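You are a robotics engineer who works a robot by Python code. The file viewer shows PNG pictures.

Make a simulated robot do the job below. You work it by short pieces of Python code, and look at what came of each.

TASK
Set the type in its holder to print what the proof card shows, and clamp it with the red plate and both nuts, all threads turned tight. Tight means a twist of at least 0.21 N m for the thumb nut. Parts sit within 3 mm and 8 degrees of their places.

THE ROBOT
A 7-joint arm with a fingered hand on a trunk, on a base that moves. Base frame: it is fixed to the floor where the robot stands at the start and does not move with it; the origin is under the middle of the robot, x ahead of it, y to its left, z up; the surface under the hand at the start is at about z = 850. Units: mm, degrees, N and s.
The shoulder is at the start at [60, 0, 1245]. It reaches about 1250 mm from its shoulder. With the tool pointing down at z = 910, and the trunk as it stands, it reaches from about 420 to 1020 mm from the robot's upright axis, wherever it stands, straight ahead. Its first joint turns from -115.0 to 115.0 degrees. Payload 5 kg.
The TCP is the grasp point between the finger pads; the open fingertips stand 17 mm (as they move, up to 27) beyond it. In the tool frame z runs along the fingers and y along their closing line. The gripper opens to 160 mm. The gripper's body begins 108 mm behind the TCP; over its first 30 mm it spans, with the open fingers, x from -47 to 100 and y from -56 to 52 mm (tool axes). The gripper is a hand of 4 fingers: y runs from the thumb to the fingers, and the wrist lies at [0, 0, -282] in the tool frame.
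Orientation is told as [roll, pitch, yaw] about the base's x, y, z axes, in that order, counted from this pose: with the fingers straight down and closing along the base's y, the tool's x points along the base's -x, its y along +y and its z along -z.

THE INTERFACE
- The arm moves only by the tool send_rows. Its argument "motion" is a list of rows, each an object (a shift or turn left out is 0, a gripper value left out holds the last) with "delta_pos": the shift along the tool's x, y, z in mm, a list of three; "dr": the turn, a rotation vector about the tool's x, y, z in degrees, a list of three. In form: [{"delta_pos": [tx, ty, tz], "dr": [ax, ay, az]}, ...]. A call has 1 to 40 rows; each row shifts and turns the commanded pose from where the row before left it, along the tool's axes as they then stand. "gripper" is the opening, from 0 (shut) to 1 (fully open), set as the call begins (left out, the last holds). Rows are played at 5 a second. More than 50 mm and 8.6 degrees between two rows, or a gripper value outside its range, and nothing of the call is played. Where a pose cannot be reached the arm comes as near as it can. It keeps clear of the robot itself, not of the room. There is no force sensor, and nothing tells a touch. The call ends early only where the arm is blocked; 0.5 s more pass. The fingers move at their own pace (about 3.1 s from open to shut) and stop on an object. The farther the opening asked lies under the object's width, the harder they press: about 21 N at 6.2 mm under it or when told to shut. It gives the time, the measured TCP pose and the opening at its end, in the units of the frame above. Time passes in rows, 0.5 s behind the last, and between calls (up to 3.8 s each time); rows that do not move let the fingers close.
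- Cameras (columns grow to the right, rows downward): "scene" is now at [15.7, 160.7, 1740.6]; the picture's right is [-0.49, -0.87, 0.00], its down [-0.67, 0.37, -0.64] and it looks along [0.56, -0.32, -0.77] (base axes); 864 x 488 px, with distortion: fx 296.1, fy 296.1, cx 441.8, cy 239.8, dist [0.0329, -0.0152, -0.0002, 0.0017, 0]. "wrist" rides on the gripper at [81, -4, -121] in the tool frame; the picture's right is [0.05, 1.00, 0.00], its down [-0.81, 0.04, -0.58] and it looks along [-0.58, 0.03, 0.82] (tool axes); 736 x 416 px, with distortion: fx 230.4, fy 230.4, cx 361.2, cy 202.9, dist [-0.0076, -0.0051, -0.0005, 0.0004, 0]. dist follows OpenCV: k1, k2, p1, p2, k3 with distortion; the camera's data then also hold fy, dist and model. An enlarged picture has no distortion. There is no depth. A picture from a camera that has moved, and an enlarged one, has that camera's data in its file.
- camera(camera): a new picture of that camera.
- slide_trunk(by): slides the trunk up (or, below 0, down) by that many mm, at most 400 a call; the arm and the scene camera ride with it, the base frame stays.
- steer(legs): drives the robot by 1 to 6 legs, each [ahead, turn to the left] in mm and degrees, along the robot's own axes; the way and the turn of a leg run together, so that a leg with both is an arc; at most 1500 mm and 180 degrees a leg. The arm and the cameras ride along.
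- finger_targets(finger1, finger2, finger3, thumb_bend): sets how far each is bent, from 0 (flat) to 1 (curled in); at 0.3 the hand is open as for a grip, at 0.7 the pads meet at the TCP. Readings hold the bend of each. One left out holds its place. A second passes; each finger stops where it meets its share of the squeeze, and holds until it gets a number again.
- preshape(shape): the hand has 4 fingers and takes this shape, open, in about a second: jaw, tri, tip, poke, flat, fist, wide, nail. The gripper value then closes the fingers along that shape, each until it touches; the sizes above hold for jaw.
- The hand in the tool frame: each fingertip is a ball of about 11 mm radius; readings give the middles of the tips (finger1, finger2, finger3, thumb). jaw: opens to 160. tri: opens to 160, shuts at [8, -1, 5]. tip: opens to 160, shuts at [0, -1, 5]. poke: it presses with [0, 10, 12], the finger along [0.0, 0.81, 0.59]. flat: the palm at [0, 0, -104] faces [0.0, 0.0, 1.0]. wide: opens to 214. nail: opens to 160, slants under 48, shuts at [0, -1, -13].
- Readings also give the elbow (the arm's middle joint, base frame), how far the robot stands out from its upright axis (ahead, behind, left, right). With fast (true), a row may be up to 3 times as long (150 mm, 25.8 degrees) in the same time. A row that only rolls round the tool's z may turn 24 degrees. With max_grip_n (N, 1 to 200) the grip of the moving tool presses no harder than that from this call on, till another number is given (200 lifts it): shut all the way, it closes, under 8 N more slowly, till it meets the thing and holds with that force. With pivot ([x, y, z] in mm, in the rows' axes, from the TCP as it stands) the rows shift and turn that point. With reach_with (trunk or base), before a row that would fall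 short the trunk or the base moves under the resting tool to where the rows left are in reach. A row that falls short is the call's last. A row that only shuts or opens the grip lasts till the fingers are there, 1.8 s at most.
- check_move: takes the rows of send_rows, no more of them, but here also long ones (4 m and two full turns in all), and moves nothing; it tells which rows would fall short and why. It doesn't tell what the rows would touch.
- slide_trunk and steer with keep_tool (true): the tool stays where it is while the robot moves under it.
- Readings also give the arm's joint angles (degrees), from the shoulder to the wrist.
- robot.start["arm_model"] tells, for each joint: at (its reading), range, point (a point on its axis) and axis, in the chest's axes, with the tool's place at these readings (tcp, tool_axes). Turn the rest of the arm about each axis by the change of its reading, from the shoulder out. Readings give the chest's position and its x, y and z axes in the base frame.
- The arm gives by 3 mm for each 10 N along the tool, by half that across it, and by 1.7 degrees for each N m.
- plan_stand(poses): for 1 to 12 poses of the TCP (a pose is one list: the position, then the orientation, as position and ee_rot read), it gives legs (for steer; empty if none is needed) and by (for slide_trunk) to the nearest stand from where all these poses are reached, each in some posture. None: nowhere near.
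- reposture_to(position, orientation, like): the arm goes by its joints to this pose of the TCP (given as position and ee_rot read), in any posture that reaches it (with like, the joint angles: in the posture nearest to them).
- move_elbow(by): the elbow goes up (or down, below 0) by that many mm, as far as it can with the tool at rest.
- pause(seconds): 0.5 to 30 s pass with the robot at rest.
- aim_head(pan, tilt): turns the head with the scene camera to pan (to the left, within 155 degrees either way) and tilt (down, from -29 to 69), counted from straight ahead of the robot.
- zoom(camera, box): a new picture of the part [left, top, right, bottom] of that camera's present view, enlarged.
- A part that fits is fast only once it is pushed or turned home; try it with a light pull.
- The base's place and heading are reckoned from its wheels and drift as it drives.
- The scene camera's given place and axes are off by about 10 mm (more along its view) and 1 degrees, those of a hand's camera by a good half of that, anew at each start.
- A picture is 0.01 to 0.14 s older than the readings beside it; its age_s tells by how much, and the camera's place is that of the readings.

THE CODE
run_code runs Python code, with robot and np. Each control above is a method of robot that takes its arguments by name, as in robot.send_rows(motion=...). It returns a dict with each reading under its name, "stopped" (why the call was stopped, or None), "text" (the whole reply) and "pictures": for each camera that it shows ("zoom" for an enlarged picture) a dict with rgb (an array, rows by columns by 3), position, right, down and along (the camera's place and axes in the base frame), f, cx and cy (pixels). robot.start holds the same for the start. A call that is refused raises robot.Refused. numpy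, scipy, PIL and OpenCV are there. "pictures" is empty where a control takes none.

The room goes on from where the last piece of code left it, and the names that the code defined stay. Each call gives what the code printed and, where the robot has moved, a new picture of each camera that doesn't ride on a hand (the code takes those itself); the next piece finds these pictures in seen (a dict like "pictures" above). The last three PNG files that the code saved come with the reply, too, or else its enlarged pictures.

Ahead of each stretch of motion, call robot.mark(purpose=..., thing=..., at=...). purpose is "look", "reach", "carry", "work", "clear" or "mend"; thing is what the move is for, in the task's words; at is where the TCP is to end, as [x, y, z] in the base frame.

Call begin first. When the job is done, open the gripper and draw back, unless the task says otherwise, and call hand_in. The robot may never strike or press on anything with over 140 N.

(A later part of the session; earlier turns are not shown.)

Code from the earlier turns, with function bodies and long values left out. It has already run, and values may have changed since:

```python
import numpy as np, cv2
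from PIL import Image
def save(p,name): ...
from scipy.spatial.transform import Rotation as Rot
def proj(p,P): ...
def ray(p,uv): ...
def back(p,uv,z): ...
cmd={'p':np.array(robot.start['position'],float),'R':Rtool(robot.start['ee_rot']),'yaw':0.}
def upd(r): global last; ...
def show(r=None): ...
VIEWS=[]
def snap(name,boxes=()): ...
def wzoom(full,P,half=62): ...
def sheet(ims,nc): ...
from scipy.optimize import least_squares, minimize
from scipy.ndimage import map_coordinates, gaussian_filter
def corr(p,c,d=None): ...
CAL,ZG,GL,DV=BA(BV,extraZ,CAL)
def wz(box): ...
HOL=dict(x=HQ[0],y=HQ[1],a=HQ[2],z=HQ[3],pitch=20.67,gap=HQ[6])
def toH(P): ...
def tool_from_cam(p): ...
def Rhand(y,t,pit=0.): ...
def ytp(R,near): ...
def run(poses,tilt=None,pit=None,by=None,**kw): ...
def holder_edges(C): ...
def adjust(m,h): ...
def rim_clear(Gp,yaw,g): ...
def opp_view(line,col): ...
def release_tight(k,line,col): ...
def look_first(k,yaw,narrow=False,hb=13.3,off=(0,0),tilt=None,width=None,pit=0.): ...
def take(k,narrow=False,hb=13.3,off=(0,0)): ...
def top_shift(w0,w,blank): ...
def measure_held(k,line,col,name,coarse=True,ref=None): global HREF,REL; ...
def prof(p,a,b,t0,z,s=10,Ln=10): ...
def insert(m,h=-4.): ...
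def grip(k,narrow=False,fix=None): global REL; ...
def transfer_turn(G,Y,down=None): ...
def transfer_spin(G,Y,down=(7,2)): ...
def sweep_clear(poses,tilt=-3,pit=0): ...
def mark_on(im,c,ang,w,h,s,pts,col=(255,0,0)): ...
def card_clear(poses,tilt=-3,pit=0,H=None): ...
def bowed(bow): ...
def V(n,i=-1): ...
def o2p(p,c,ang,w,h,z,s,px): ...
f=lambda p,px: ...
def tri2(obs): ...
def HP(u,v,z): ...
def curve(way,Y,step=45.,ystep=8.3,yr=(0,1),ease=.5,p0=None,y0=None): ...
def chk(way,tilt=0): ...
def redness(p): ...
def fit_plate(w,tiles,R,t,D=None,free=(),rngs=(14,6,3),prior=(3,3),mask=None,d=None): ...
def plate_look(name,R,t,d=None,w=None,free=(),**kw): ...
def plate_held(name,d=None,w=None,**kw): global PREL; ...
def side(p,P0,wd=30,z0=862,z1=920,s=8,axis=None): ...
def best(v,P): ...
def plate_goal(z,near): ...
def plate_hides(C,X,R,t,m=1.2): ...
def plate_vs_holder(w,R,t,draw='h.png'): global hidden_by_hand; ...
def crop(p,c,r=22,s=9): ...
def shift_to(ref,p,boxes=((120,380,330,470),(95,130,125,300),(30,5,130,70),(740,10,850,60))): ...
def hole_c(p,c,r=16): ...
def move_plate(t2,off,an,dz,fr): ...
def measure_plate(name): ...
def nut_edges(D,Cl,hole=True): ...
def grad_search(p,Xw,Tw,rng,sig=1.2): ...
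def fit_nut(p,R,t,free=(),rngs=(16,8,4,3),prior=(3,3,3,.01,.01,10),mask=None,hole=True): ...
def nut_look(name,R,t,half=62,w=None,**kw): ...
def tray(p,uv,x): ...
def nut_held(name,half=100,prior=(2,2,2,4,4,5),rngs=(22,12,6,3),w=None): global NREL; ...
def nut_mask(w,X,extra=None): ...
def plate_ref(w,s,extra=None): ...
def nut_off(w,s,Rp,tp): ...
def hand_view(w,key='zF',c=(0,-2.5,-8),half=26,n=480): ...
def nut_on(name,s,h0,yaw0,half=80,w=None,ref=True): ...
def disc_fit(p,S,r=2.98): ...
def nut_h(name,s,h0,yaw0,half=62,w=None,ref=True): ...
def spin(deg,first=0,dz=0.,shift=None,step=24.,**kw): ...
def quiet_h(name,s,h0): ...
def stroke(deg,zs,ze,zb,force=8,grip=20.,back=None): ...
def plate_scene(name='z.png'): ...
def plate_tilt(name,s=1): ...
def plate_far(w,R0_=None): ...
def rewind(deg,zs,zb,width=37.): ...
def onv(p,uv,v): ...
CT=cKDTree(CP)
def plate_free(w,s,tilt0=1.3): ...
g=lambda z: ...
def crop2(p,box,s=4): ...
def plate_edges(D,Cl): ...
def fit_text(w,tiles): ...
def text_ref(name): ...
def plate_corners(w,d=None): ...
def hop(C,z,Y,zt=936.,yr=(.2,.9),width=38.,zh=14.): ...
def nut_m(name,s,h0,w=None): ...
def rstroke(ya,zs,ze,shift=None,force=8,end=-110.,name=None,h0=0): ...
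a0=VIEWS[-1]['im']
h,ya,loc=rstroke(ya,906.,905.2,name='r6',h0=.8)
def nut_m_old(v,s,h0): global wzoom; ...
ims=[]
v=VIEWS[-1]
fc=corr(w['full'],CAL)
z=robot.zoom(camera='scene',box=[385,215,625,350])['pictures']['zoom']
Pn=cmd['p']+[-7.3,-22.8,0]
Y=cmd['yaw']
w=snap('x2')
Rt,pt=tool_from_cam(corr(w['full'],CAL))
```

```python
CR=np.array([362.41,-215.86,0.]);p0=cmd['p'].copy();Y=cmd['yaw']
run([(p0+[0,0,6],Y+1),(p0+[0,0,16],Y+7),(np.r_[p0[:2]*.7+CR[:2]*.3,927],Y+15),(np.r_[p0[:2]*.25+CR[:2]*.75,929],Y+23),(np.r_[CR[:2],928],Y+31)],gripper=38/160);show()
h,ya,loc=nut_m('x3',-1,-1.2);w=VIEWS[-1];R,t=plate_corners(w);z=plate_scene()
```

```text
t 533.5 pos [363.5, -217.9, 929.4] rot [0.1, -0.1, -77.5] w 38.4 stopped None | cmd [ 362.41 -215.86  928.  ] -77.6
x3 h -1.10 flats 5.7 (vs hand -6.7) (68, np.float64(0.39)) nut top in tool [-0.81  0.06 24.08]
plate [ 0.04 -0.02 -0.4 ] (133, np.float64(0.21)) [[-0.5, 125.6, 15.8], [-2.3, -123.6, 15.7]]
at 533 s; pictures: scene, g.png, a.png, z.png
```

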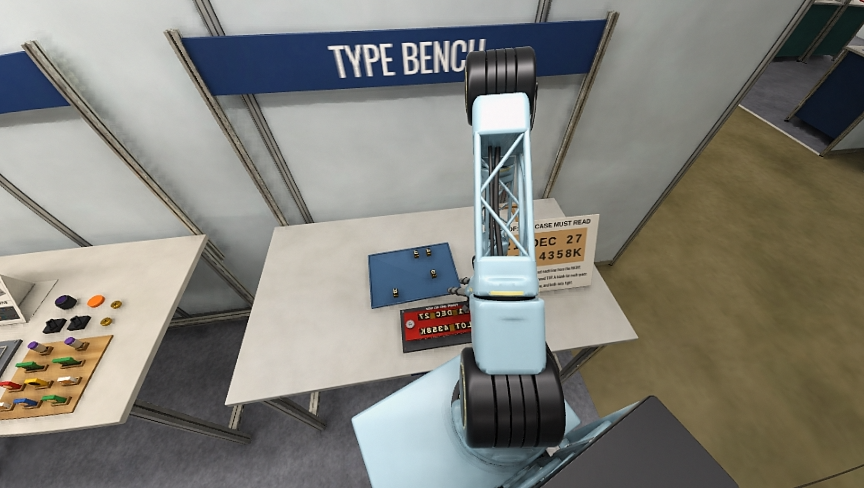

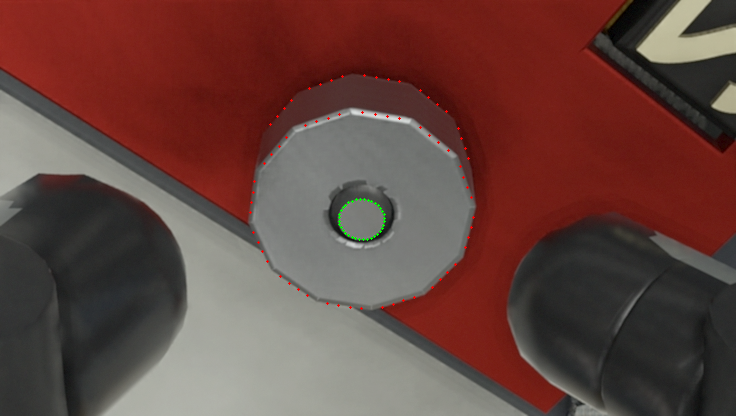

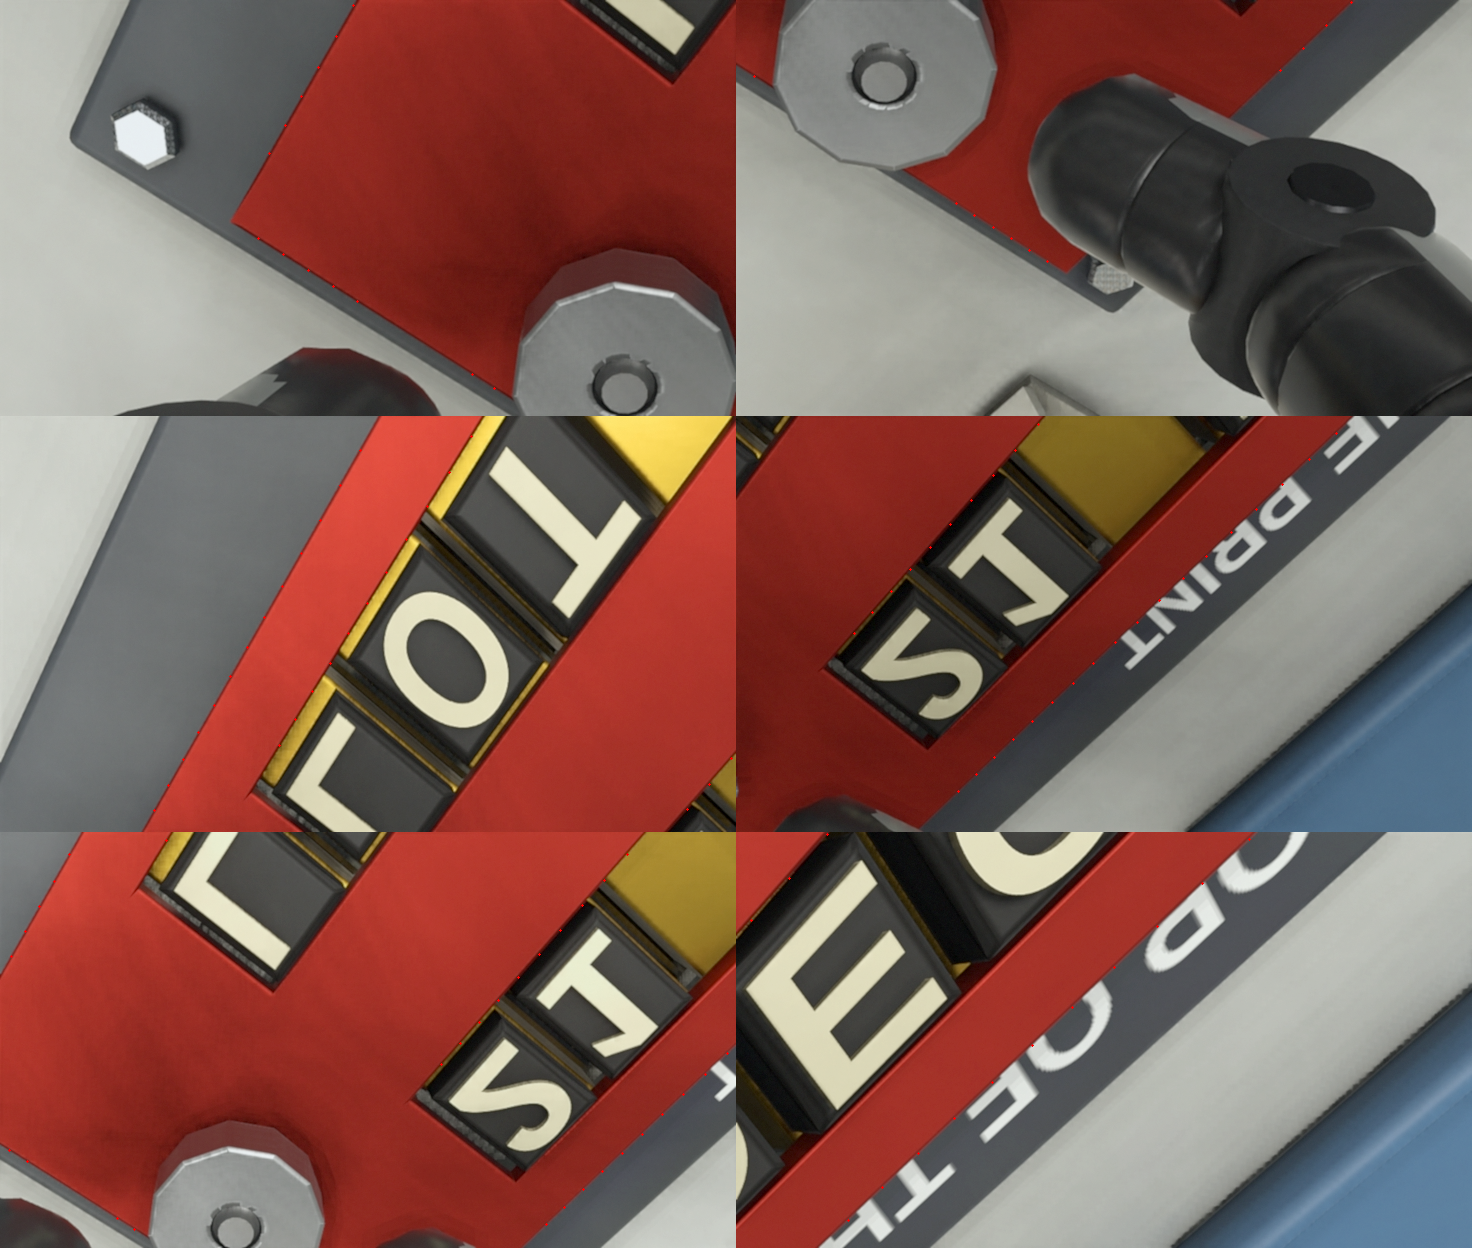

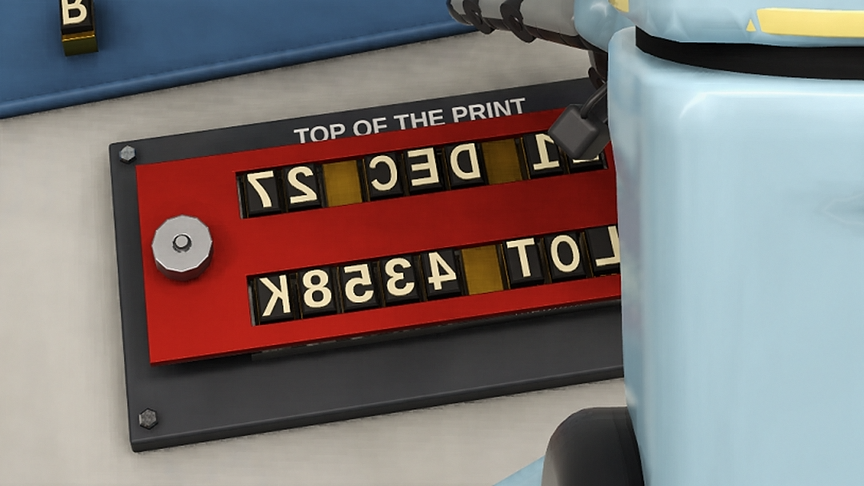

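```python
def lowstroke(s,flats,z,force,name,h0,end=-50.,hi=96.,step=24.,first=2):
    Y0=hi-(hi-flats)%30;back_=Y0-cmd['yaw'];zc=cmd['p'][2];n=max(int(np.ceil(abs(back_)/24)),4)
    zz=np.interp(np.arange(n+2),[0,1,n-1,n,n+1],[zc,max(zc,908.5),908.5,907.,z]) if zc<915 else np.interp(np.arange(n+2),[0,n-1,n,n+1],[zc,909.5,907.,z])
    rows=[{"delta_pos":[0,0,0],"dr":[0,0,0]}]*(1 if zc<915 else 0)+[{"delta_pos":[0,0,float(zz[i]-zz[i+1])],"dr":[0,0,-back_/n if i<n else 0]} for i in range(n+1)]
    if zc<915: rows=rows[:1]+[{"delta_pos":[0,0,float(zz[0]-zz[1])],"dr":[0,0,0]}]+[dict(rows[1],delta_pos=[0,0,0])]+rows[2:]
    t=robot.check_move(motion=rows)['text'];assert t.startswith('every row'),t
    r=robot.send_rows(motion=rows,**({'gripper':37/160} if zc<915 else {}));cmd.update(p=np.r_[cmd['p'][:2],z],yaw=Y0,R=Rhand(Y0,0,0));upd(r);show();assert not r['stopped']
    assert np.linalg.norm((np.array(r['position'])-cmd['p'])[:2]-[2.3,-2])<3.5
    spin(Y0-end,first=first,dz=.3,step=step,gripper=(20 if force<15 else 10)/160,max_grip_n=force)
    assert np.linalg.norm((np.array(last['position'])-cmd['p'])[:2]-[2.3,-2])<4,'hand pushed aside'
    return nut_m(name,s,h0)
robot.mark(purpose="work",thing="nut",at=np.r_[CR[:2],905.3].tolist())
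h,ya,loc=lowstroke(-1,5.7,905.5,8,'r10',-1.6);a0=VIEWS[-1]['im']
h,ya,loc=lowstroke(-1,(cmd['yaw']+ya)%30,905.2,8,'r11',-2.1,hi=100.);Image.fromarray(np.hstack([a0,VIEWS[-1]['im']])).save('g.png')
```

```text
Traceback (most recent call last):
  File "code198", line 13, in <module>
    h,ya,loc=lowstroke(-1,5.7,905.5,8,'r10',-1.6);a0=VIEWS[-1]['im']
             ~~~~~~~~~^^^^^^^^^^^^^^^^^^^^^^^^^^^
  File "code198", line 7, in lowstroke
    r=robot.send_rows(motion=rows,**({'gripper':37/160} if zc<915 else {}));cmd.update(p=np.r_[cmd['p'][:2],z],yaw=Y0,R=Rhand(Y0,0,0));upd(r);show();assert not r['stopped']
Refused: row 1 steps farther than a row can; nothing moved
at 533 s; pictures: scene
```

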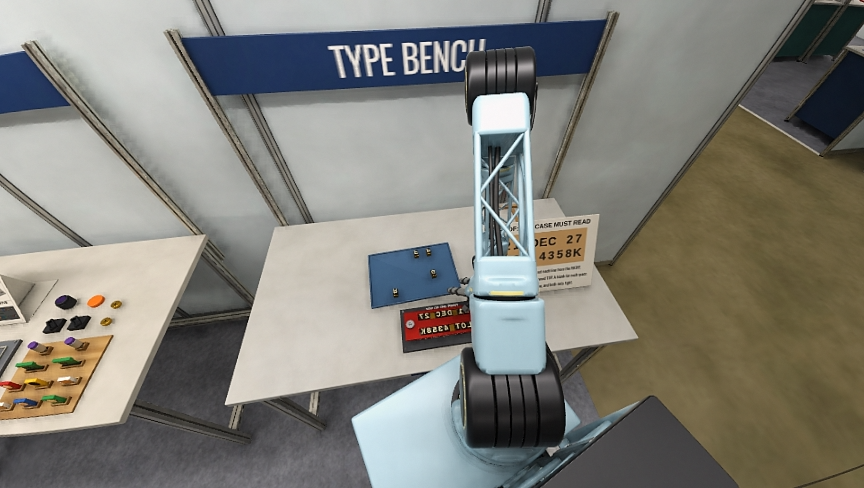

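```python
def lowstroke(s,flats,z,force,name,h0,end=-50.,hi=96.,step=24.,first=2):
    Y0=hi-(hi-flats)%30;back_=Y0-cmd['yaw'];zc=cmd['p'][2];n=max(int(np.ceil(abs(back_)/24)),1);row=lambda dz,a=0.:{"delta_pos":[0,0,float(dz)],"dr":[0,0,float(a)]}
    if zc<915: rows=[row(0),row(zc-908.5)]+[row(0,-back_/n) for _ in range(n)]+[row(908.5-z)];kw={'gripper':37/160}
    else: D=zc-.9*n-z;rows=[row(.9,-back_/n) for _ in range(n)]+[row(D*f) for f in(.5,.35,.15)];kw={}
    t=robot.check_move(motion=rows)['text'];assert t.startswith('every row'),t
    r=robot.send_rows(motion=rows,**kw);cmd.update(p=np.r_[cmd['p'][:2],z],yaw=Y0,R=Rhand(Y0,0,0));upd(r);show();assert not r['stopped']
    assert np.linalg.norm((np.array(r['position'])-cmd['p'])[:2]-[2.3,-2])<3.5
    spin(Y0-end,first=first,dz=.3,step=step,gripper=(20 if force<15 else 10)/160,max_grip_n=force)
    assert np.linalg.norm((np.array(last['position'])-cmd['p'])[:2]-[2.3,-2])<4,'hand pushed aside'
    return nut_m(name,s,h0)
h,ya,loc=lowstroke(-1,5.7,905.5,8,'r10',-1.6);a0=VIEWS[-1]['im']
h,ya,loc=lowstroke(-1,(cmd['yaw']+ya)%30,905.2,8,'r11',-2.1);Image.fromarray(np.hstack([a0,VIEWS[-1]['im']])).save('g.png')
```

```text
t 536.0 pos [363.3, -217.0, 906.9] rot [-0.4, 0.2, 95.7] w 38.6 stopped None | cmd [ 362.41 -215.86  905.5 ] 95.7
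t 538.9 pos [364.4, -217.7, 905.8] rot [-0.2, -0.3, -50.0] w 26.3 stopped None | cmd [ 362.41 -215.86  905.2 ] -50.0
    [[30.4, 93.9, 4.7], [0.5, 22.7, 6.1], [-30.4, 95.0, 5.6], [-0.1, -25.4, 3.1]] [24.1, 55.7, -10.8, 137.9, -33.7, -15.8, -37.5]
r10 h -1.40 flats 27.5 (vs hand -12.6) (46, np.float64(0.2)) nut top in tool [-1.41 -1.24  1.69]
t 541.9 pos [363.2, -218.9, 905.7] rot [0.1, 0.3, 87.7] w 38.6 stopped None | cmd [ 362.41 -215.86  905.2 ] 87.44
t 545.0 pos [363.9, -217.3, 906.5] rot [0.2, -0.3, -49.8] w 26.0 stopped None | cmd [ 362.41 -215.86  904.9 ] -50.0
    [[29.8, 99.2, 2.6], [-0.4, 21.9, 5.6], [-29.9, 100.2, 3.0], [0.2, -25.1, 4.1]] [24.4, 55.7, -10.8, 138.0, -33.6, -16.2, -38.2]
r11 h -1.80 flats 27.9 (vs hand -12.1) (41, np.float64(0.17)) nut top in tool [-1.58 -0.45  2.08]
at 545 s; pictures: scene, g.png
```

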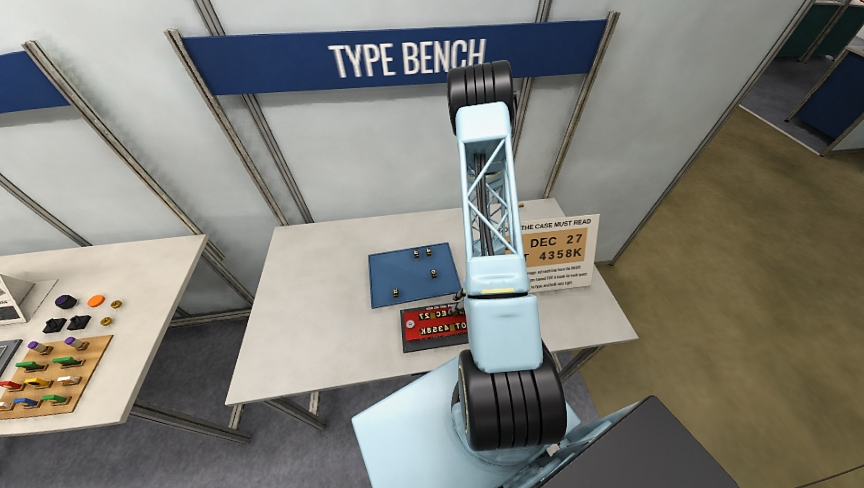

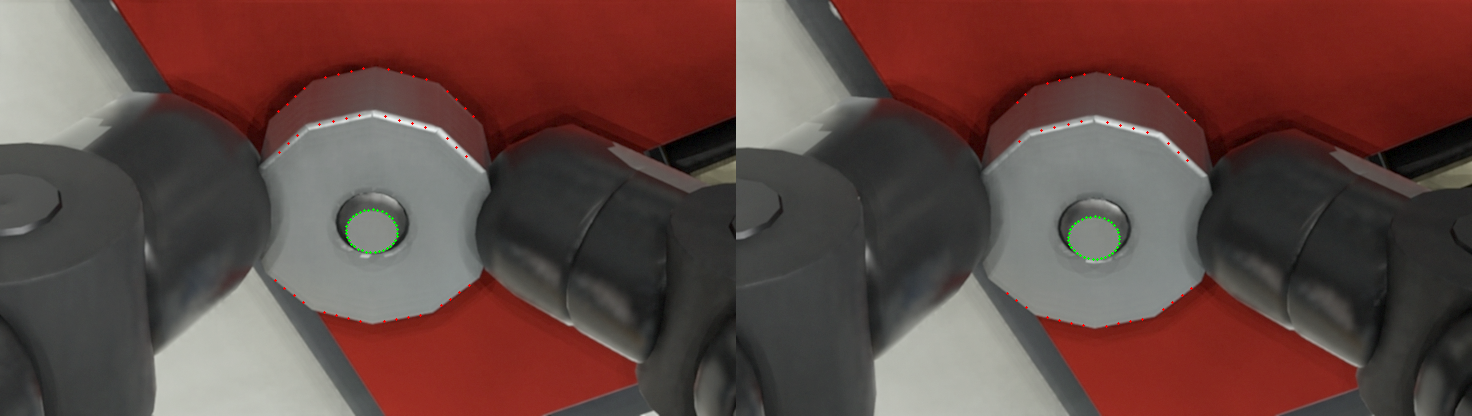

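```python
h,ya,loc=lowstroke(-1,(cmd['yaw']+ya)%30,905.,10,'r12',-2.3,first=4);w=VIEWS[-1];R,t=plate_corners(w)
```

```text
t 548.3 pos [364.2, -217.2, 906.8] rot [0.1, 0.2, 87.9] w 36.7 stopped None | cmd [ 362.41 -215.86  905.  ] 87.86
t 551.5 pos [364.2, -216.9, 906.9] rot [-0.2, -0.4, -50.1] w 22.8 stopped None | cmd [ 362.41 -215.86  904.7 ] -50.0
    [[30.7, 96.0, 4.1], [-0.3, 21.9, 6.2], [-29.5, 99.2, 2.8], [0.2, -24.0, 3.8]] [24.0, 55.7, -11.0, 138.1, -32.9, -16.2, -38.2]
r12 h -1.85 flats 14.7 (vs hand 4.8) (39, np.float64(0.23)) nut top in tool [-2.1  -0.83  2.92]
plate [-0.21 -0.26 -0.33] (112, np.float64(0.28)) [[1.5, 124.7, 15.6], [0.0, -124.5, 14.5]]
at 551 s; pictures: scene, g.png, a.png
```

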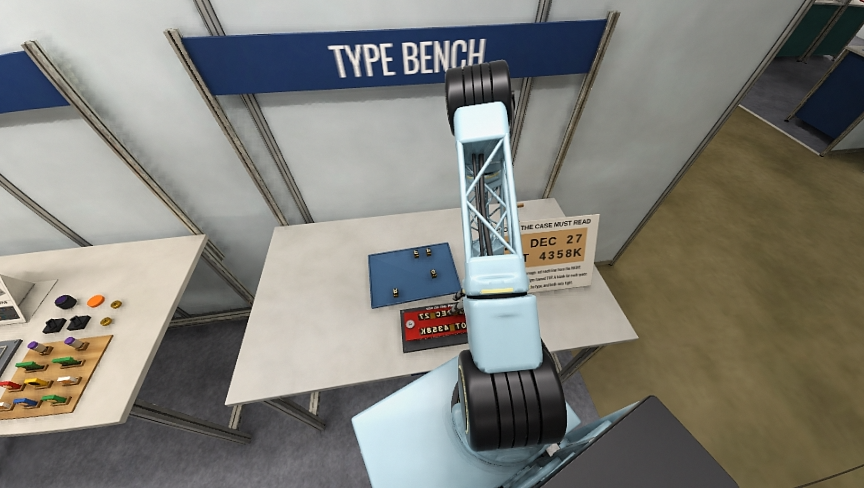

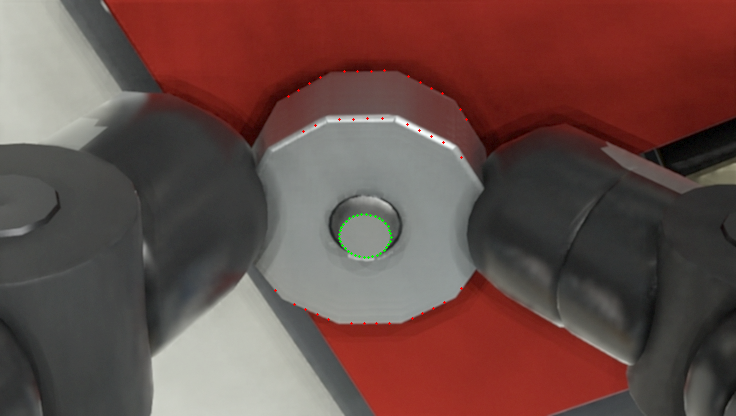

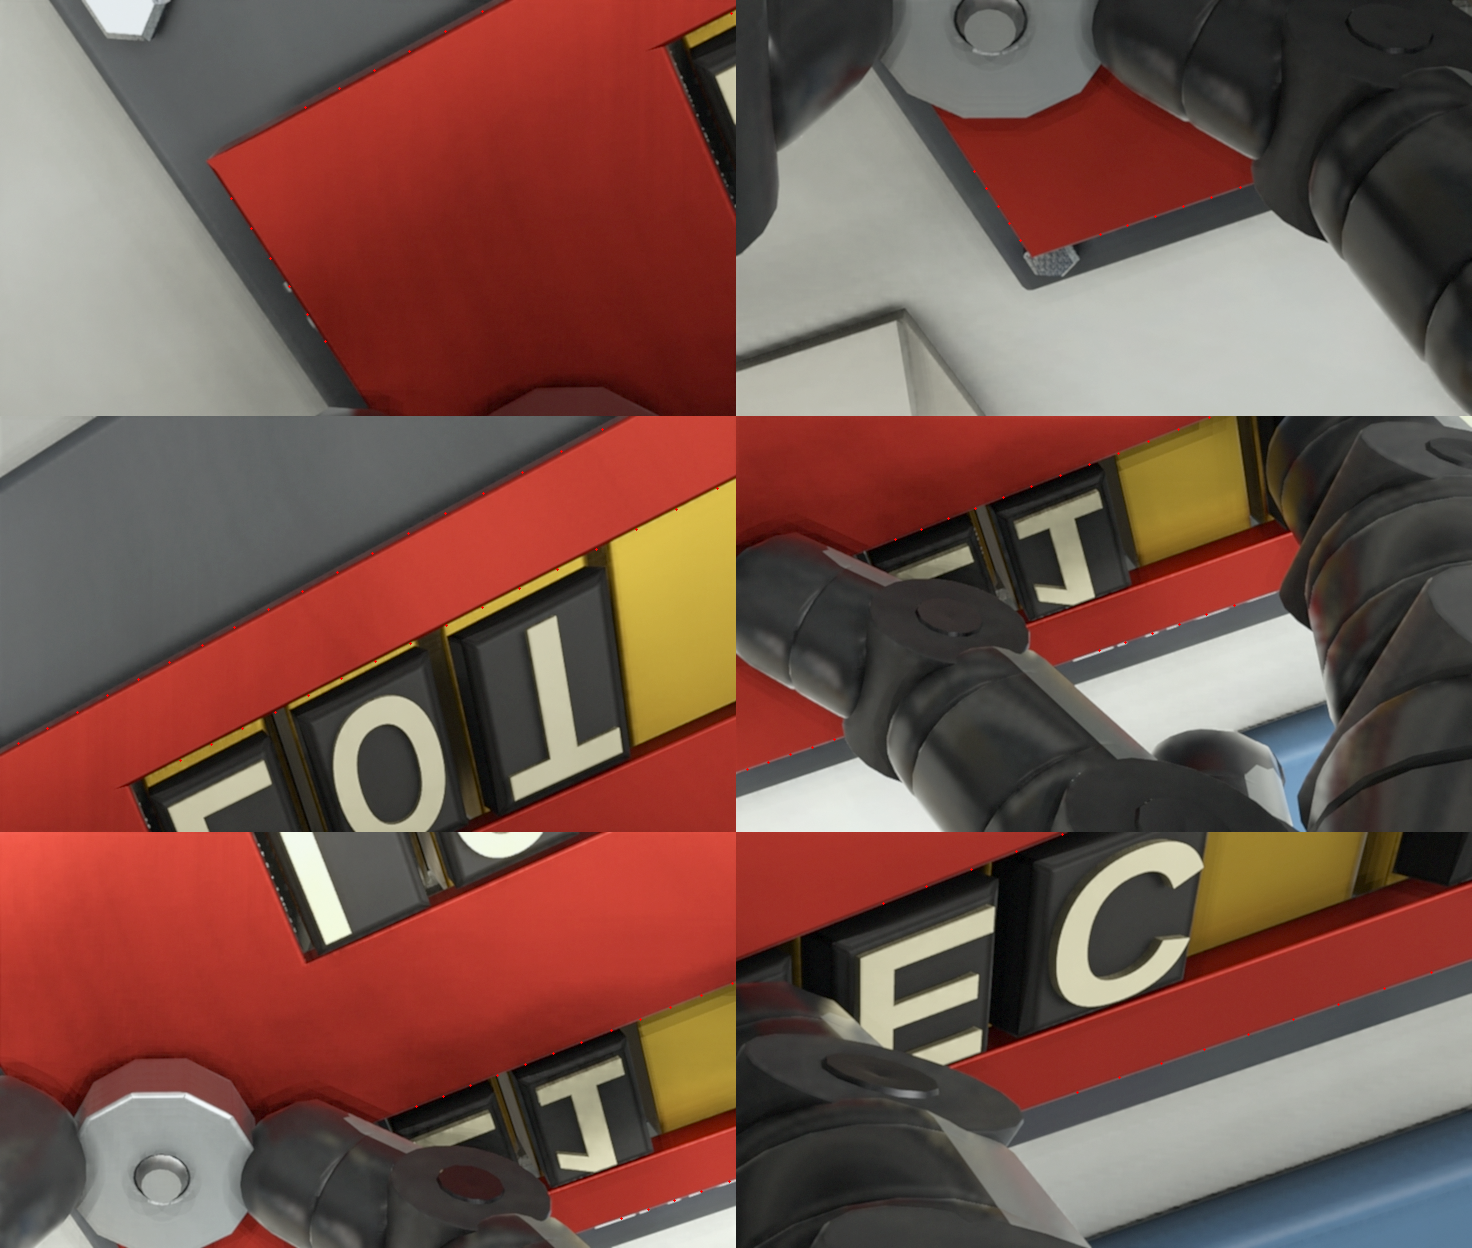

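```python
row=lambda dz,a=0.:{"delta_pos":[0,0,float(dz)],"dr":[0,0,float(a)]}
def regrip(Y0,z):
    back_=Y0-cmd['yaw'];zc=cmd['p'][2];n=max(int(np.ceil(abs(back_)/24)),1)
    rows=[row(0),row(zc-908.)]+[row(0,-back_/n) for _ in range(n)]+[row(908.-z)]
    r=robot.send_rows(motion=rows,gripper=37/160);cmd.update(p=np.r_[cmd['p'][:2],z],yaw=Y0,R=Rhand(Y0,0,0));upd(r);show();assert not r['stopped']
def twist_look(name,s,h0=-1.9):
    h,ya,loc=nut_m(name,s,h0);w=VIEWS[-1];Rt,pt=tool_from_cam(corr(w['full'],CAL));print('    wind-up: reading %.2f camera %.2f'%((last['ee_rot'][2]-cmd['yaw']+180)%360-180,ytp(Rt,cmd['yaw'])[0]-cmd['yaw']));return h,ya,loc
regrip(74.7+3,904.3)
spin(0,first=5,gripper=0.,max_grip_n=200);twist_look('k0',-1);ims=[VIEWS[-1]['im'][:,130:600]]
spin(15,step=3.);twist_look('k1',-1);ims.append(VIEWS[-1]['im'][:,130:600])
Image.fromarray(np.hstack(ims)).save('g.png')
```

```text
t 554.6 pos [364.1, -218.9, 906.9] rot [-0.1, 0.1, 78.0] w 36.9 stopped None | cmd [ 362.41 -215.86  904.3 ] 77.7
t 556.5 pos [364.5, -219.0, 905.9] rot [0.0, 0.1, 77.9] w 21.6 stopped None | cmd [ 362.41 -215.86  904.3 ] 77.7
    [[30.6, 107.4, -1.3], [-0.1, 21.0, 6.4], [-30.0, 99.7, 2.4], [0.0, -23.7, 3.7]] [-3.7, 67.5, -38.1, 137.6, -64.0, -39.2, -123.2]
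k0 h -2.30 flats 14.8 (vs hand -3.1) (38, np.float64(0.16)) nut top in tool [-1.42 -1.12  1.04]
    wind-up: reading 0.20 camera 0.23
t 558.0 pos [364.0, -219.4, 906.1] rot [0.0, 0.5, 63.2] w 21.6 stopped None | cmd [ 362.41 -215.86  904.3 ] 62.7
    [[29.9, 95.0, 4.0], [-0.1, 21.0, 6.4], [-30.0, 95.7, 3.6], [-0.1, -25.1, 3.9]] [-1.0, 65.4, -35.3, 137.7, -62.8, -35.7, -111.1]
k1 h -2.30 flats 14.3 (vs hand 11.1) (43, np.float64(0.28)) nut top in tool [-2.28 -1.03  1.59]
    wind-up: reading 0.50 camera 0.50
at 558 s; pictures: scene, g.png
```

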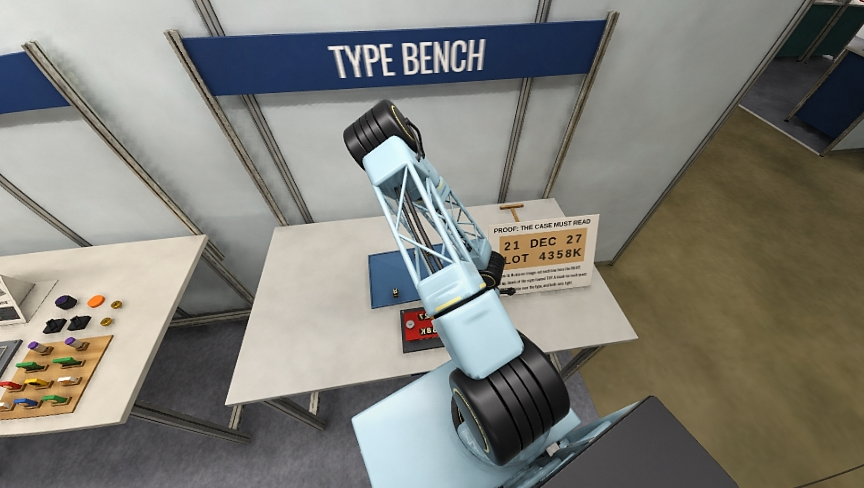

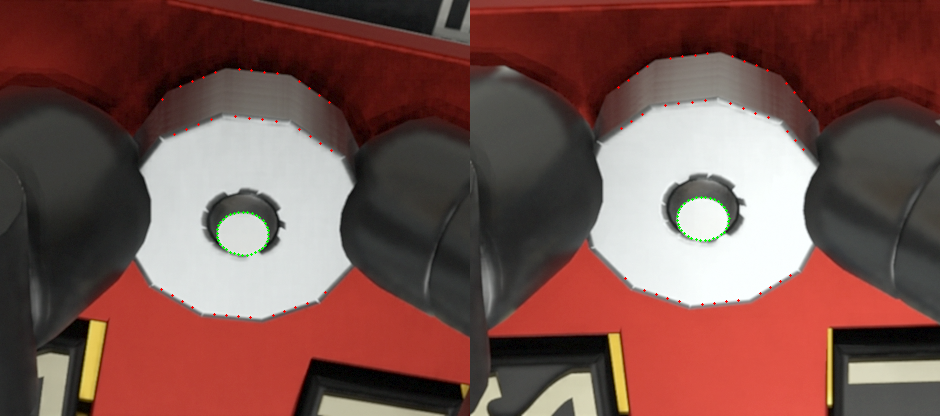

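```python
import inspect
robot.mark(purpose="work",thing="right thumb nut",at=[362.4,-215.9,904.3])
spin(24,step=4.)
print(last['ee_rot'],last['position'],last['grip_width'])
twist_look('Rt2',-1,-2.3)
```

```text
t 559.4 pos [361.4, -218.8, 906.5] rot [0.0, 0.5, 39.1] w 21.0 stopped None | cmd [ 362.41 -215.86  904.3 ] 38.7
    [[29.9, 95.0, 4.0], [-0.2, 19.6, 6.2], [-30.0, 95.7, 3.6], [-0.6, -23.6, 3.6]] [4.6, 62.4, -30.2, 137.8, -60.1, -30.6, -92.6]
[0.0, 0.5, 39.1] [361.4, -218.8, 906.5] 21.0
Rt2 h -1.80 flats 15.0 (vs hand 6.0) (35, np.float64(0.22)) nut top in tool [-4.89 -1.71  1.93]
    wind-up: reading 0.40 camera 0.35
at 559 s; pictures: scene, g.png
```

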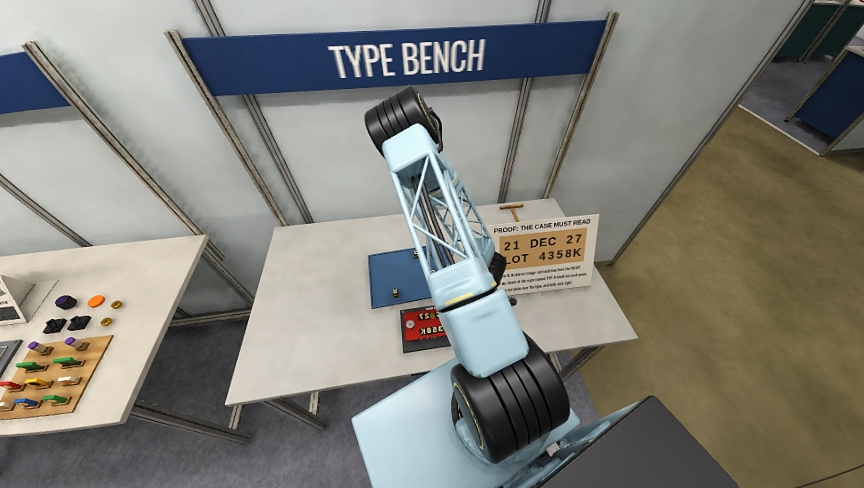

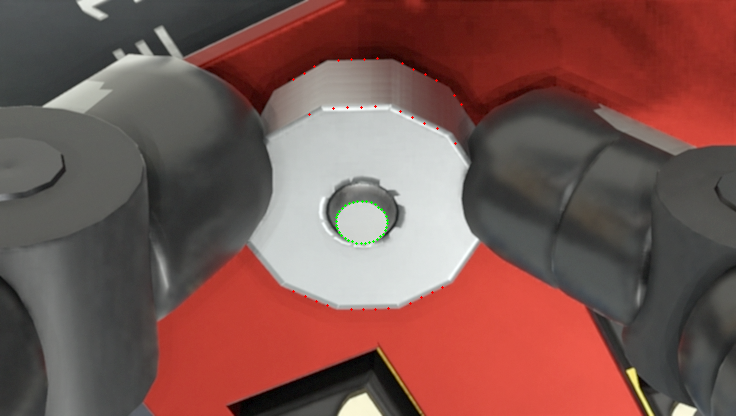

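```python
w=snap('pin');Image.fromarray(w['full']['rgb']).resize((1472,832),Image.LANCZOS).save('a.png')
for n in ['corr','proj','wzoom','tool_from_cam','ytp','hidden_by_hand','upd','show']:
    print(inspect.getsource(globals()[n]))
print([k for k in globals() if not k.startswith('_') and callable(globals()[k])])
```

```text
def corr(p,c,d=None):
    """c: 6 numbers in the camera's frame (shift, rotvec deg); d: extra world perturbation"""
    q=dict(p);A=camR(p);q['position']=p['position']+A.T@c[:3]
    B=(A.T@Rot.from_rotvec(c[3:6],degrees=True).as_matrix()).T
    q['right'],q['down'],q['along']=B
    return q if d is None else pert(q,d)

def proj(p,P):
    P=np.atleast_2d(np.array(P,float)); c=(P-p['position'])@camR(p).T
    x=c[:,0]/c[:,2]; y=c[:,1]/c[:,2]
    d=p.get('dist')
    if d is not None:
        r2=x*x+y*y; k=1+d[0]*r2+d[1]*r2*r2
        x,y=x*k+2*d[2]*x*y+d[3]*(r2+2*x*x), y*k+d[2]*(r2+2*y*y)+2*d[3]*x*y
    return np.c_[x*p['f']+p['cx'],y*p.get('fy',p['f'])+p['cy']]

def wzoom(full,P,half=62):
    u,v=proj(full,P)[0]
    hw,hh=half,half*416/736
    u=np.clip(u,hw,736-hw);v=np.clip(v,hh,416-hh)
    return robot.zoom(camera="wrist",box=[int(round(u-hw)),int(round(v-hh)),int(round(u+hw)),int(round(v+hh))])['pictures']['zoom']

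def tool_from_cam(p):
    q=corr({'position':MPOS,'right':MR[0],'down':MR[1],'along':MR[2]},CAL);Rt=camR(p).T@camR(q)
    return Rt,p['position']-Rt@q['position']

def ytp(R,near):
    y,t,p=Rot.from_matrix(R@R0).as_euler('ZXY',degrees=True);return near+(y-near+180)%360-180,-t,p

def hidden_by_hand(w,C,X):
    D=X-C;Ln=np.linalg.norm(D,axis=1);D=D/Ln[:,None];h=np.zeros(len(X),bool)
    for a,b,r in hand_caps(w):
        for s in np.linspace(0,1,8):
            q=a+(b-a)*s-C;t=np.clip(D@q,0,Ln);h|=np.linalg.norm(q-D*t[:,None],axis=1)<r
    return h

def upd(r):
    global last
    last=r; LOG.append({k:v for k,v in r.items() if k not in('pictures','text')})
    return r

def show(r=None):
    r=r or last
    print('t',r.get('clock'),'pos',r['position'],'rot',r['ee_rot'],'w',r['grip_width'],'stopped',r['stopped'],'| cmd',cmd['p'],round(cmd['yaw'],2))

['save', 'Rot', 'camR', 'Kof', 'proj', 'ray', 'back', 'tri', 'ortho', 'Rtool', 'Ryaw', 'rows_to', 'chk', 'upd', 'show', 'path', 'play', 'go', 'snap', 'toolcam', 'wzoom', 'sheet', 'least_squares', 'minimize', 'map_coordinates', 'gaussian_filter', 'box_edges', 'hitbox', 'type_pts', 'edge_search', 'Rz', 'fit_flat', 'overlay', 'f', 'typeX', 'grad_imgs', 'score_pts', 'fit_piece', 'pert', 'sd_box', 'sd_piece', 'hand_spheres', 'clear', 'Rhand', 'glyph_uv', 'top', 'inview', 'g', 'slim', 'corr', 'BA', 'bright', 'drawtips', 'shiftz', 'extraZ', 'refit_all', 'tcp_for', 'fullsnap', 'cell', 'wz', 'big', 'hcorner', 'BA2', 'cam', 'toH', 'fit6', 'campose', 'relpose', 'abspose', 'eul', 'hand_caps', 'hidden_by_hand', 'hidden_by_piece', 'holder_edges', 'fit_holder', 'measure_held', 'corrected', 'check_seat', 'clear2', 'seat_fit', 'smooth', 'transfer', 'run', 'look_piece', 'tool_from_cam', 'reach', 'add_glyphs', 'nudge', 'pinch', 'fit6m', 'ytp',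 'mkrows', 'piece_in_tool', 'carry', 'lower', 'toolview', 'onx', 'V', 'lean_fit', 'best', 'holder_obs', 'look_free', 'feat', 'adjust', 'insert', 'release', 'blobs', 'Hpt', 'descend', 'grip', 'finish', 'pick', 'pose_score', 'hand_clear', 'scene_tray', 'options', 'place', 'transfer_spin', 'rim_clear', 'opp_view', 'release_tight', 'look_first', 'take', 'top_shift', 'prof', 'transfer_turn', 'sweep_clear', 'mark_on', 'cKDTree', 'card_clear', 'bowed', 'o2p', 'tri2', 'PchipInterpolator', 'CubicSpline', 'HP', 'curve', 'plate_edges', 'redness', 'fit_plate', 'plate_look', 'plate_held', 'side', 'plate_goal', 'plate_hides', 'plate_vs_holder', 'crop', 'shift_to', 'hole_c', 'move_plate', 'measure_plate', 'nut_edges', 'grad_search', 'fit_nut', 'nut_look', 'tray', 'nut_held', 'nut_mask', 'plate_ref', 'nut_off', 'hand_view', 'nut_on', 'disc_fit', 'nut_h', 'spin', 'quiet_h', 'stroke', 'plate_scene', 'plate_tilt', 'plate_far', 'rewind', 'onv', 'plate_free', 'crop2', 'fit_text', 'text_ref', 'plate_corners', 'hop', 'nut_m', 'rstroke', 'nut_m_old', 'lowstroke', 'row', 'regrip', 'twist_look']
at 559 s; pictures: a.png
```

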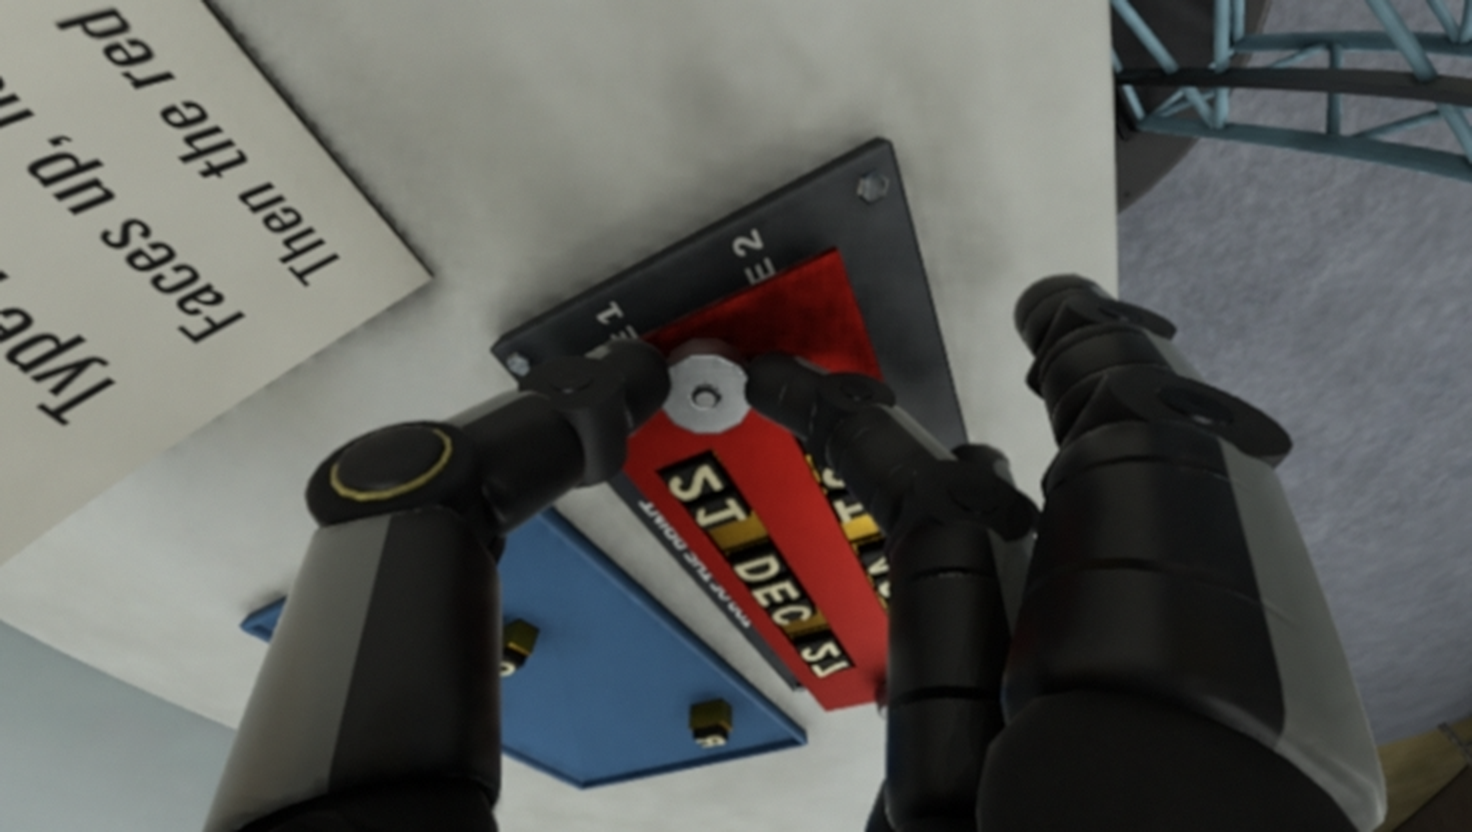

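```python
print(HOL);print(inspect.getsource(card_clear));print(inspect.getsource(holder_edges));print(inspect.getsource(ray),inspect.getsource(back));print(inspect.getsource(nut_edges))
BX=[[50,90,190,170],[10,0,130,68],[360,70,470,132],[235,135,345,197],[315,220,415,277],[355,270,455,345],[320,335,420,392]]
def tiles(BX): return [wz(b) for b in BX]
T0=tiles(BX);Image.fromarray(sheet([t['rgb'] for t in T0[:6]],3) if all(t['rgb'].shape==T0[0]['rgb'].shape for t in T0[:6]) else T0[0]['rgb']).save('a.png');print([t['rgb'].shape for t in T0])
```

```text
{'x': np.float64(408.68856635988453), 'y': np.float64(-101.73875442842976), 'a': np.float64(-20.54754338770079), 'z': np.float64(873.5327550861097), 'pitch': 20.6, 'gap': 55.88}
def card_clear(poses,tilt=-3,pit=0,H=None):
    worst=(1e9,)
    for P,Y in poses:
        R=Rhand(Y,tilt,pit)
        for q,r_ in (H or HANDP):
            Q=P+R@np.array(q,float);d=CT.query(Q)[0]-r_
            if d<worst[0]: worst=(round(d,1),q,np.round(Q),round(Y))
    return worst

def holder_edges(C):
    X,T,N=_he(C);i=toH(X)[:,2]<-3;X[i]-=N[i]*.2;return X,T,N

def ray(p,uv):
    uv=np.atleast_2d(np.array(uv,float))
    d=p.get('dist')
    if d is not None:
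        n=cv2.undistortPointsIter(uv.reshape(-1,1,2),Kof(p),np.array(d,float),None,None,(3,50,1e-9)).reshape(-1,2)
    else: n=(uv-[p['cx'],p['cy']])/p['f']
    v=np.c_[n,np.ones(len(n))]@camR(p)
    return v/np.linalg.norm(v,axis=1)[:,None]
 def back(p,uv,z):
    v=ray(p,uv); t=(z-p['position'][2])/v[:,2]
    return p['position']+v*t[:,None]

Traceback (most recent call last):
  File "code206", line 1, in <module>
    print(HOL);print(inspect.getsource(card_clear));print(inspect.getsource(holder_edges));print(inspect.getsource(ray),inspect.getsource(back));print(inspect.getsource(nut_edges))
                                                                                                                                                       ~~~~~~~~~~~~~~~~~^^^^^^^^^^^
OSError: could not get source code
at 559 s; pictures: none, as the robot has not moved
```

```python
BX=[[50,90,190,170],[10,0,130,68],[360,70,470,132],[235,135,345,197],[315,220,415,277],[355,280,455,337],[320,335,420,392]]
def tiles(BX): return [wz(b) for b in BX]
T0=tiles(BX);print([t['rgb'].shape for t in T0])
Image.fromarray(sheet([cv2.resize(t['rgb'],(490,277)) for t in T0],3)).save('a.png')
print(CT.data.shape,CT.data.min(0),CT.data.max(0))
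D=CT.data-CT.data.mean(0);print(np.linalg.svd(D,full_matrices=False)[1:],CT.data.mean(0))
fc=corr(w['full'],CAL);print(toH(back(fc,[[216,138],[442,69],[247,173],[436,93]],850.)),toH(back(fc,[[442,69],[247,173],[436,93]],858.)))
```

```text
[(416, 736, 3), (416, 736, 3), (416, 736, 3), (416, 736, 3), (416, 736, 3), (416, 736, 3), (416, 736, 3)]
(2550, 3) [ 271.48 -758.46  853.4 ] [ 558.42 -310.47 1117.03]
(array([6581.34, 4513.21,    0.  ]), array([[-0.35, -0.94, -0.  ],
       [-0.46,  0.17, -0.87],
       [ 0.82, -0.31, -0.49]])) [ 419.31 -522.82  985.22]
[[  86.85 -191.47  -23.53]
 [ -81.06 -158.29  -23.53]
 [  86.54 -157.48  -23.53]
 [ -73.41 -146.02  -23.53]] [[ -79.22 -159.95  -15.53]
 [  80.65 -159.18  -15.53]
 [ -71.92 -148.24  -15.53]]
at 559 s; pictures: a.png
```

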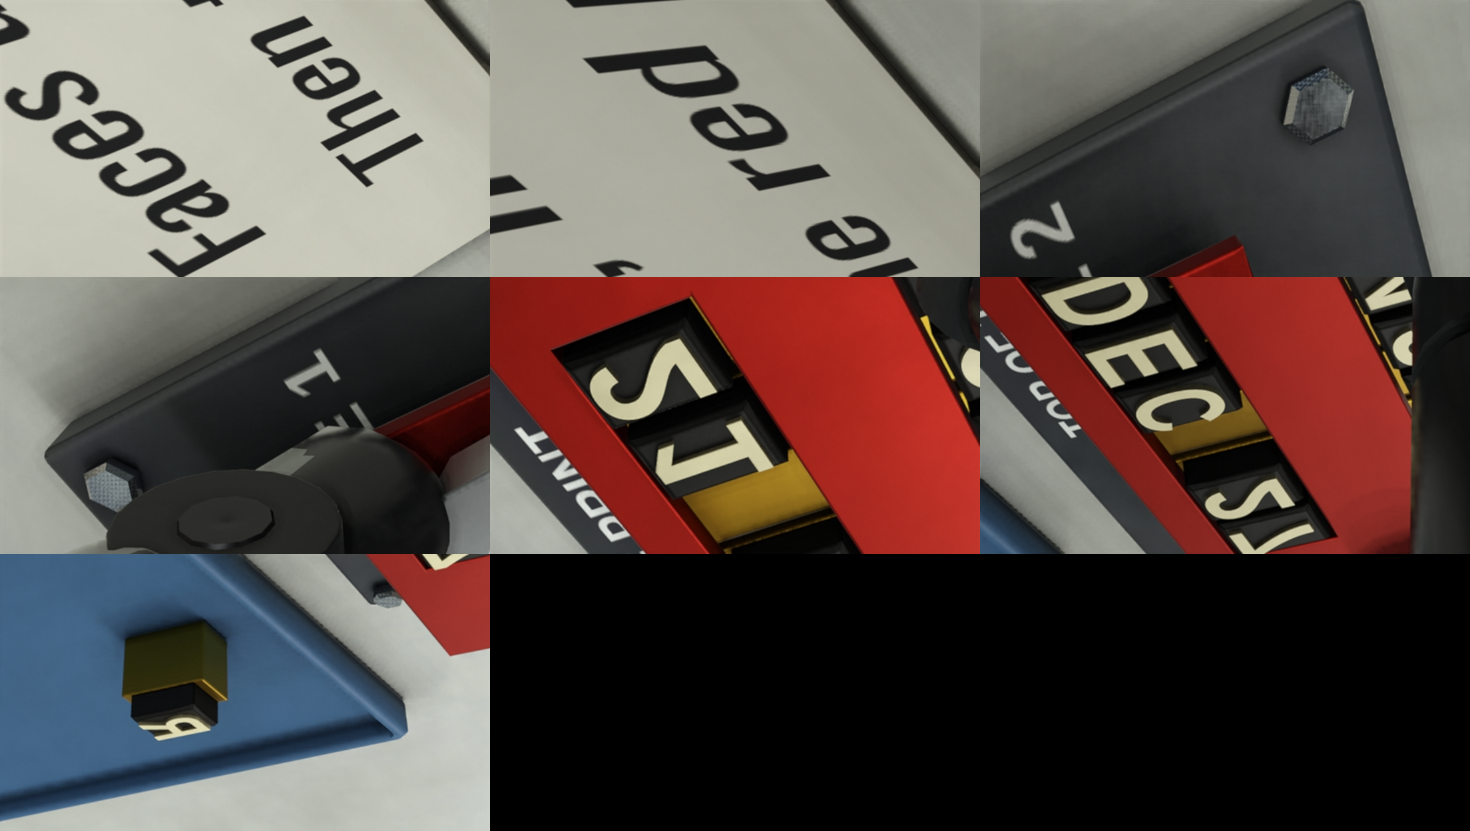

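```python
robot.mark(purpose="clear",thing="right thumb nut",at=[362.4,-215.9,904.3])
wp=w
spin(0,first=2,gripper=36/160)
w1=snap('rel');T1=tiles(BX)
CN=np.linalg.svd(CT.data-CT.data.mean(0),full_matrices=False)[2][2];CP0=CT.data.mean(0)
def oncard(p,uv):
    v=ray(p,uv);t=((CP0-p['position'])@CN)/(v@CN);return p['position']+v*t[:,None]
def relmove(T0,T1,kinds,verbose=True):
    """hand's motion from T0 to T1, from fixed things; kinds: 'card' or (z,masktype)"""
    XS=[];US=[];PS=[];ims=[]
    for a,b,k in zip(T0,T1,kinds):
        pa=corr(a,CAL);pb=corr(b,CAL);A=a['rgb'].astype(np.float32);B=b['rgb'].astype(np.float32)
        ga=A.mean(2);gb=B.mean(2)
        nz=lambda g:np.clip((g-gaussian_filter(g,25))*1.2+128,0,255).astype(np.uint8)
        if k=='card': m=np.ones(ga.shape,np.uint8)
        else:
            z,mt=k
            if mt=='face': m=((A[...,0]>150)&(A[...,1]>140)&(A[...,0]-A[...,2]>18)&(A[...,0]-A[...,2]<70))
            else: m=((ga>95)&(abs(A[...,0]-A[...,2])<14)&(gaussian_filter(ga,25)<95))
            m=cv2.dilate(m.astype(np.uint8),np.ones((7,7),np.uint8))
        m[:15]=0;m[-15:]=0;m[:,:15]=0;m[:,-15:]=0
        c=cv2.goodFeaturesToTrack(cv2.GaussianBlur(nz(ga),(0,0),1.5),40,.08,14,mask=m,blockSize=9)
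        if c is None: continue
        uv=c.reshape(-1,2);X=oncard(pa,uv) if k=='card' else back(pa,uv,k[0])
        g0=proj(pb,X).astype(np.float32).reshape(-1,1,2)
        d,st,er=cv2.calcOpticalFlowPyrLK(nz(ga),nz(gb),c,g0.copy(),winSize=(25,25),maxLevel=2,flags=cv2.OPTFLOW_USE_INITIAL_FLOW)
        e,st2,_=cv2.calcOpticalFlowPyrLK(nz(gb),nz(ga),d,c.copy(),winSize=(25,25),maxLevel=1,flags=cv2.OPTFLOW_USE_INITIAL_FLOW)
        d=d.reshape(-1,2);ok=(st.ravel()==1)&(np.linalg.norm(e.reshape(-1,2)-uv,axis=1)<.5)&(d[:,0]>12)&(d[:,0]<724)&(d[:,1]>12)&(d[:,1]<404)
        XS.append(X[ok]);US.append(d[ok]);PS.append(pb)
    Ra,ta=tool_from_cam(corr(T0[0],CAL));Rb,tb=tool_from_cam(corr(T1[0],CAL))
    def res(x):
        R=Rot.from_rotvec(x[3:],degrees=True).as_matrix()
        return np.concatenate([(proj(p,(X-tb-x[:3])@R+tb)-U).ravel() for p,X,U in zip(PS,XS,US) if len(X)])
    s=least_squares(res,np.zeros(6),loss='soft_l1',f_scale=.4);x=s.x;R=Rot.from_rotvec(x[3:],degrees=True).as_matrix()@Rb
    rv=Rot.from_matrix(R@Ra.T).as_rotvec(degrees=True);cov=np.sqrt(np.diag(np.linalg.inv(s.jac.T@s.jac)))*.5
    print('n',[len(X) for X in XS],'med res %.2f'%np.median(abs(s.fun)),'shift',(tb+x[:3]-ta).round(2),'in tool',(Ra.T@(tb+x[:3]-ta)).round(2),'turn',np.array2string(rv,precision=3),'+-',np.array2string(cov[3:],precision=3))
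    return rv
KN=['card','card',(860.,'txt'),(860.,'txt'),(890.,'face'),(890.,'face'),(883.,'face')]
relmove(T0,T1,KN)
nut_m('Rrel',-1,-2.3,w1)
```

```text
t 561.1 pos [365.0, -219.0, 905.1] rot [0.0, 0.1, 39.0] w 36.2 stopped None | cmd [ 362.41 -215.86  904.3 ] 38.7
    [[29.9, 123.8, -13.5], [-0.3, 28.5, 6.3], [-29.5, 121.2, -11.2], [-0.8, -31.1, 3.4]] [4.7, 62.3, -30.1, 137.7, -60.2, -30.7, -92.4]
n [40, 39, 13, 13, 24, 30, 9] med res 0.10 shift [2.87 1.15 0.02] in tool [-2.95 -0.91 -0.04] turn [ 0.186 -0.274 -0.191] +- [0.005 0.013 0.004]
Rrel h -1.90 flats 15.8 (vs hand 6.8) (63, np.float64(0.52)) nut top in tool [-2.56 -0.89  2.98]
at 561 s; pictures: scene, g.png
```

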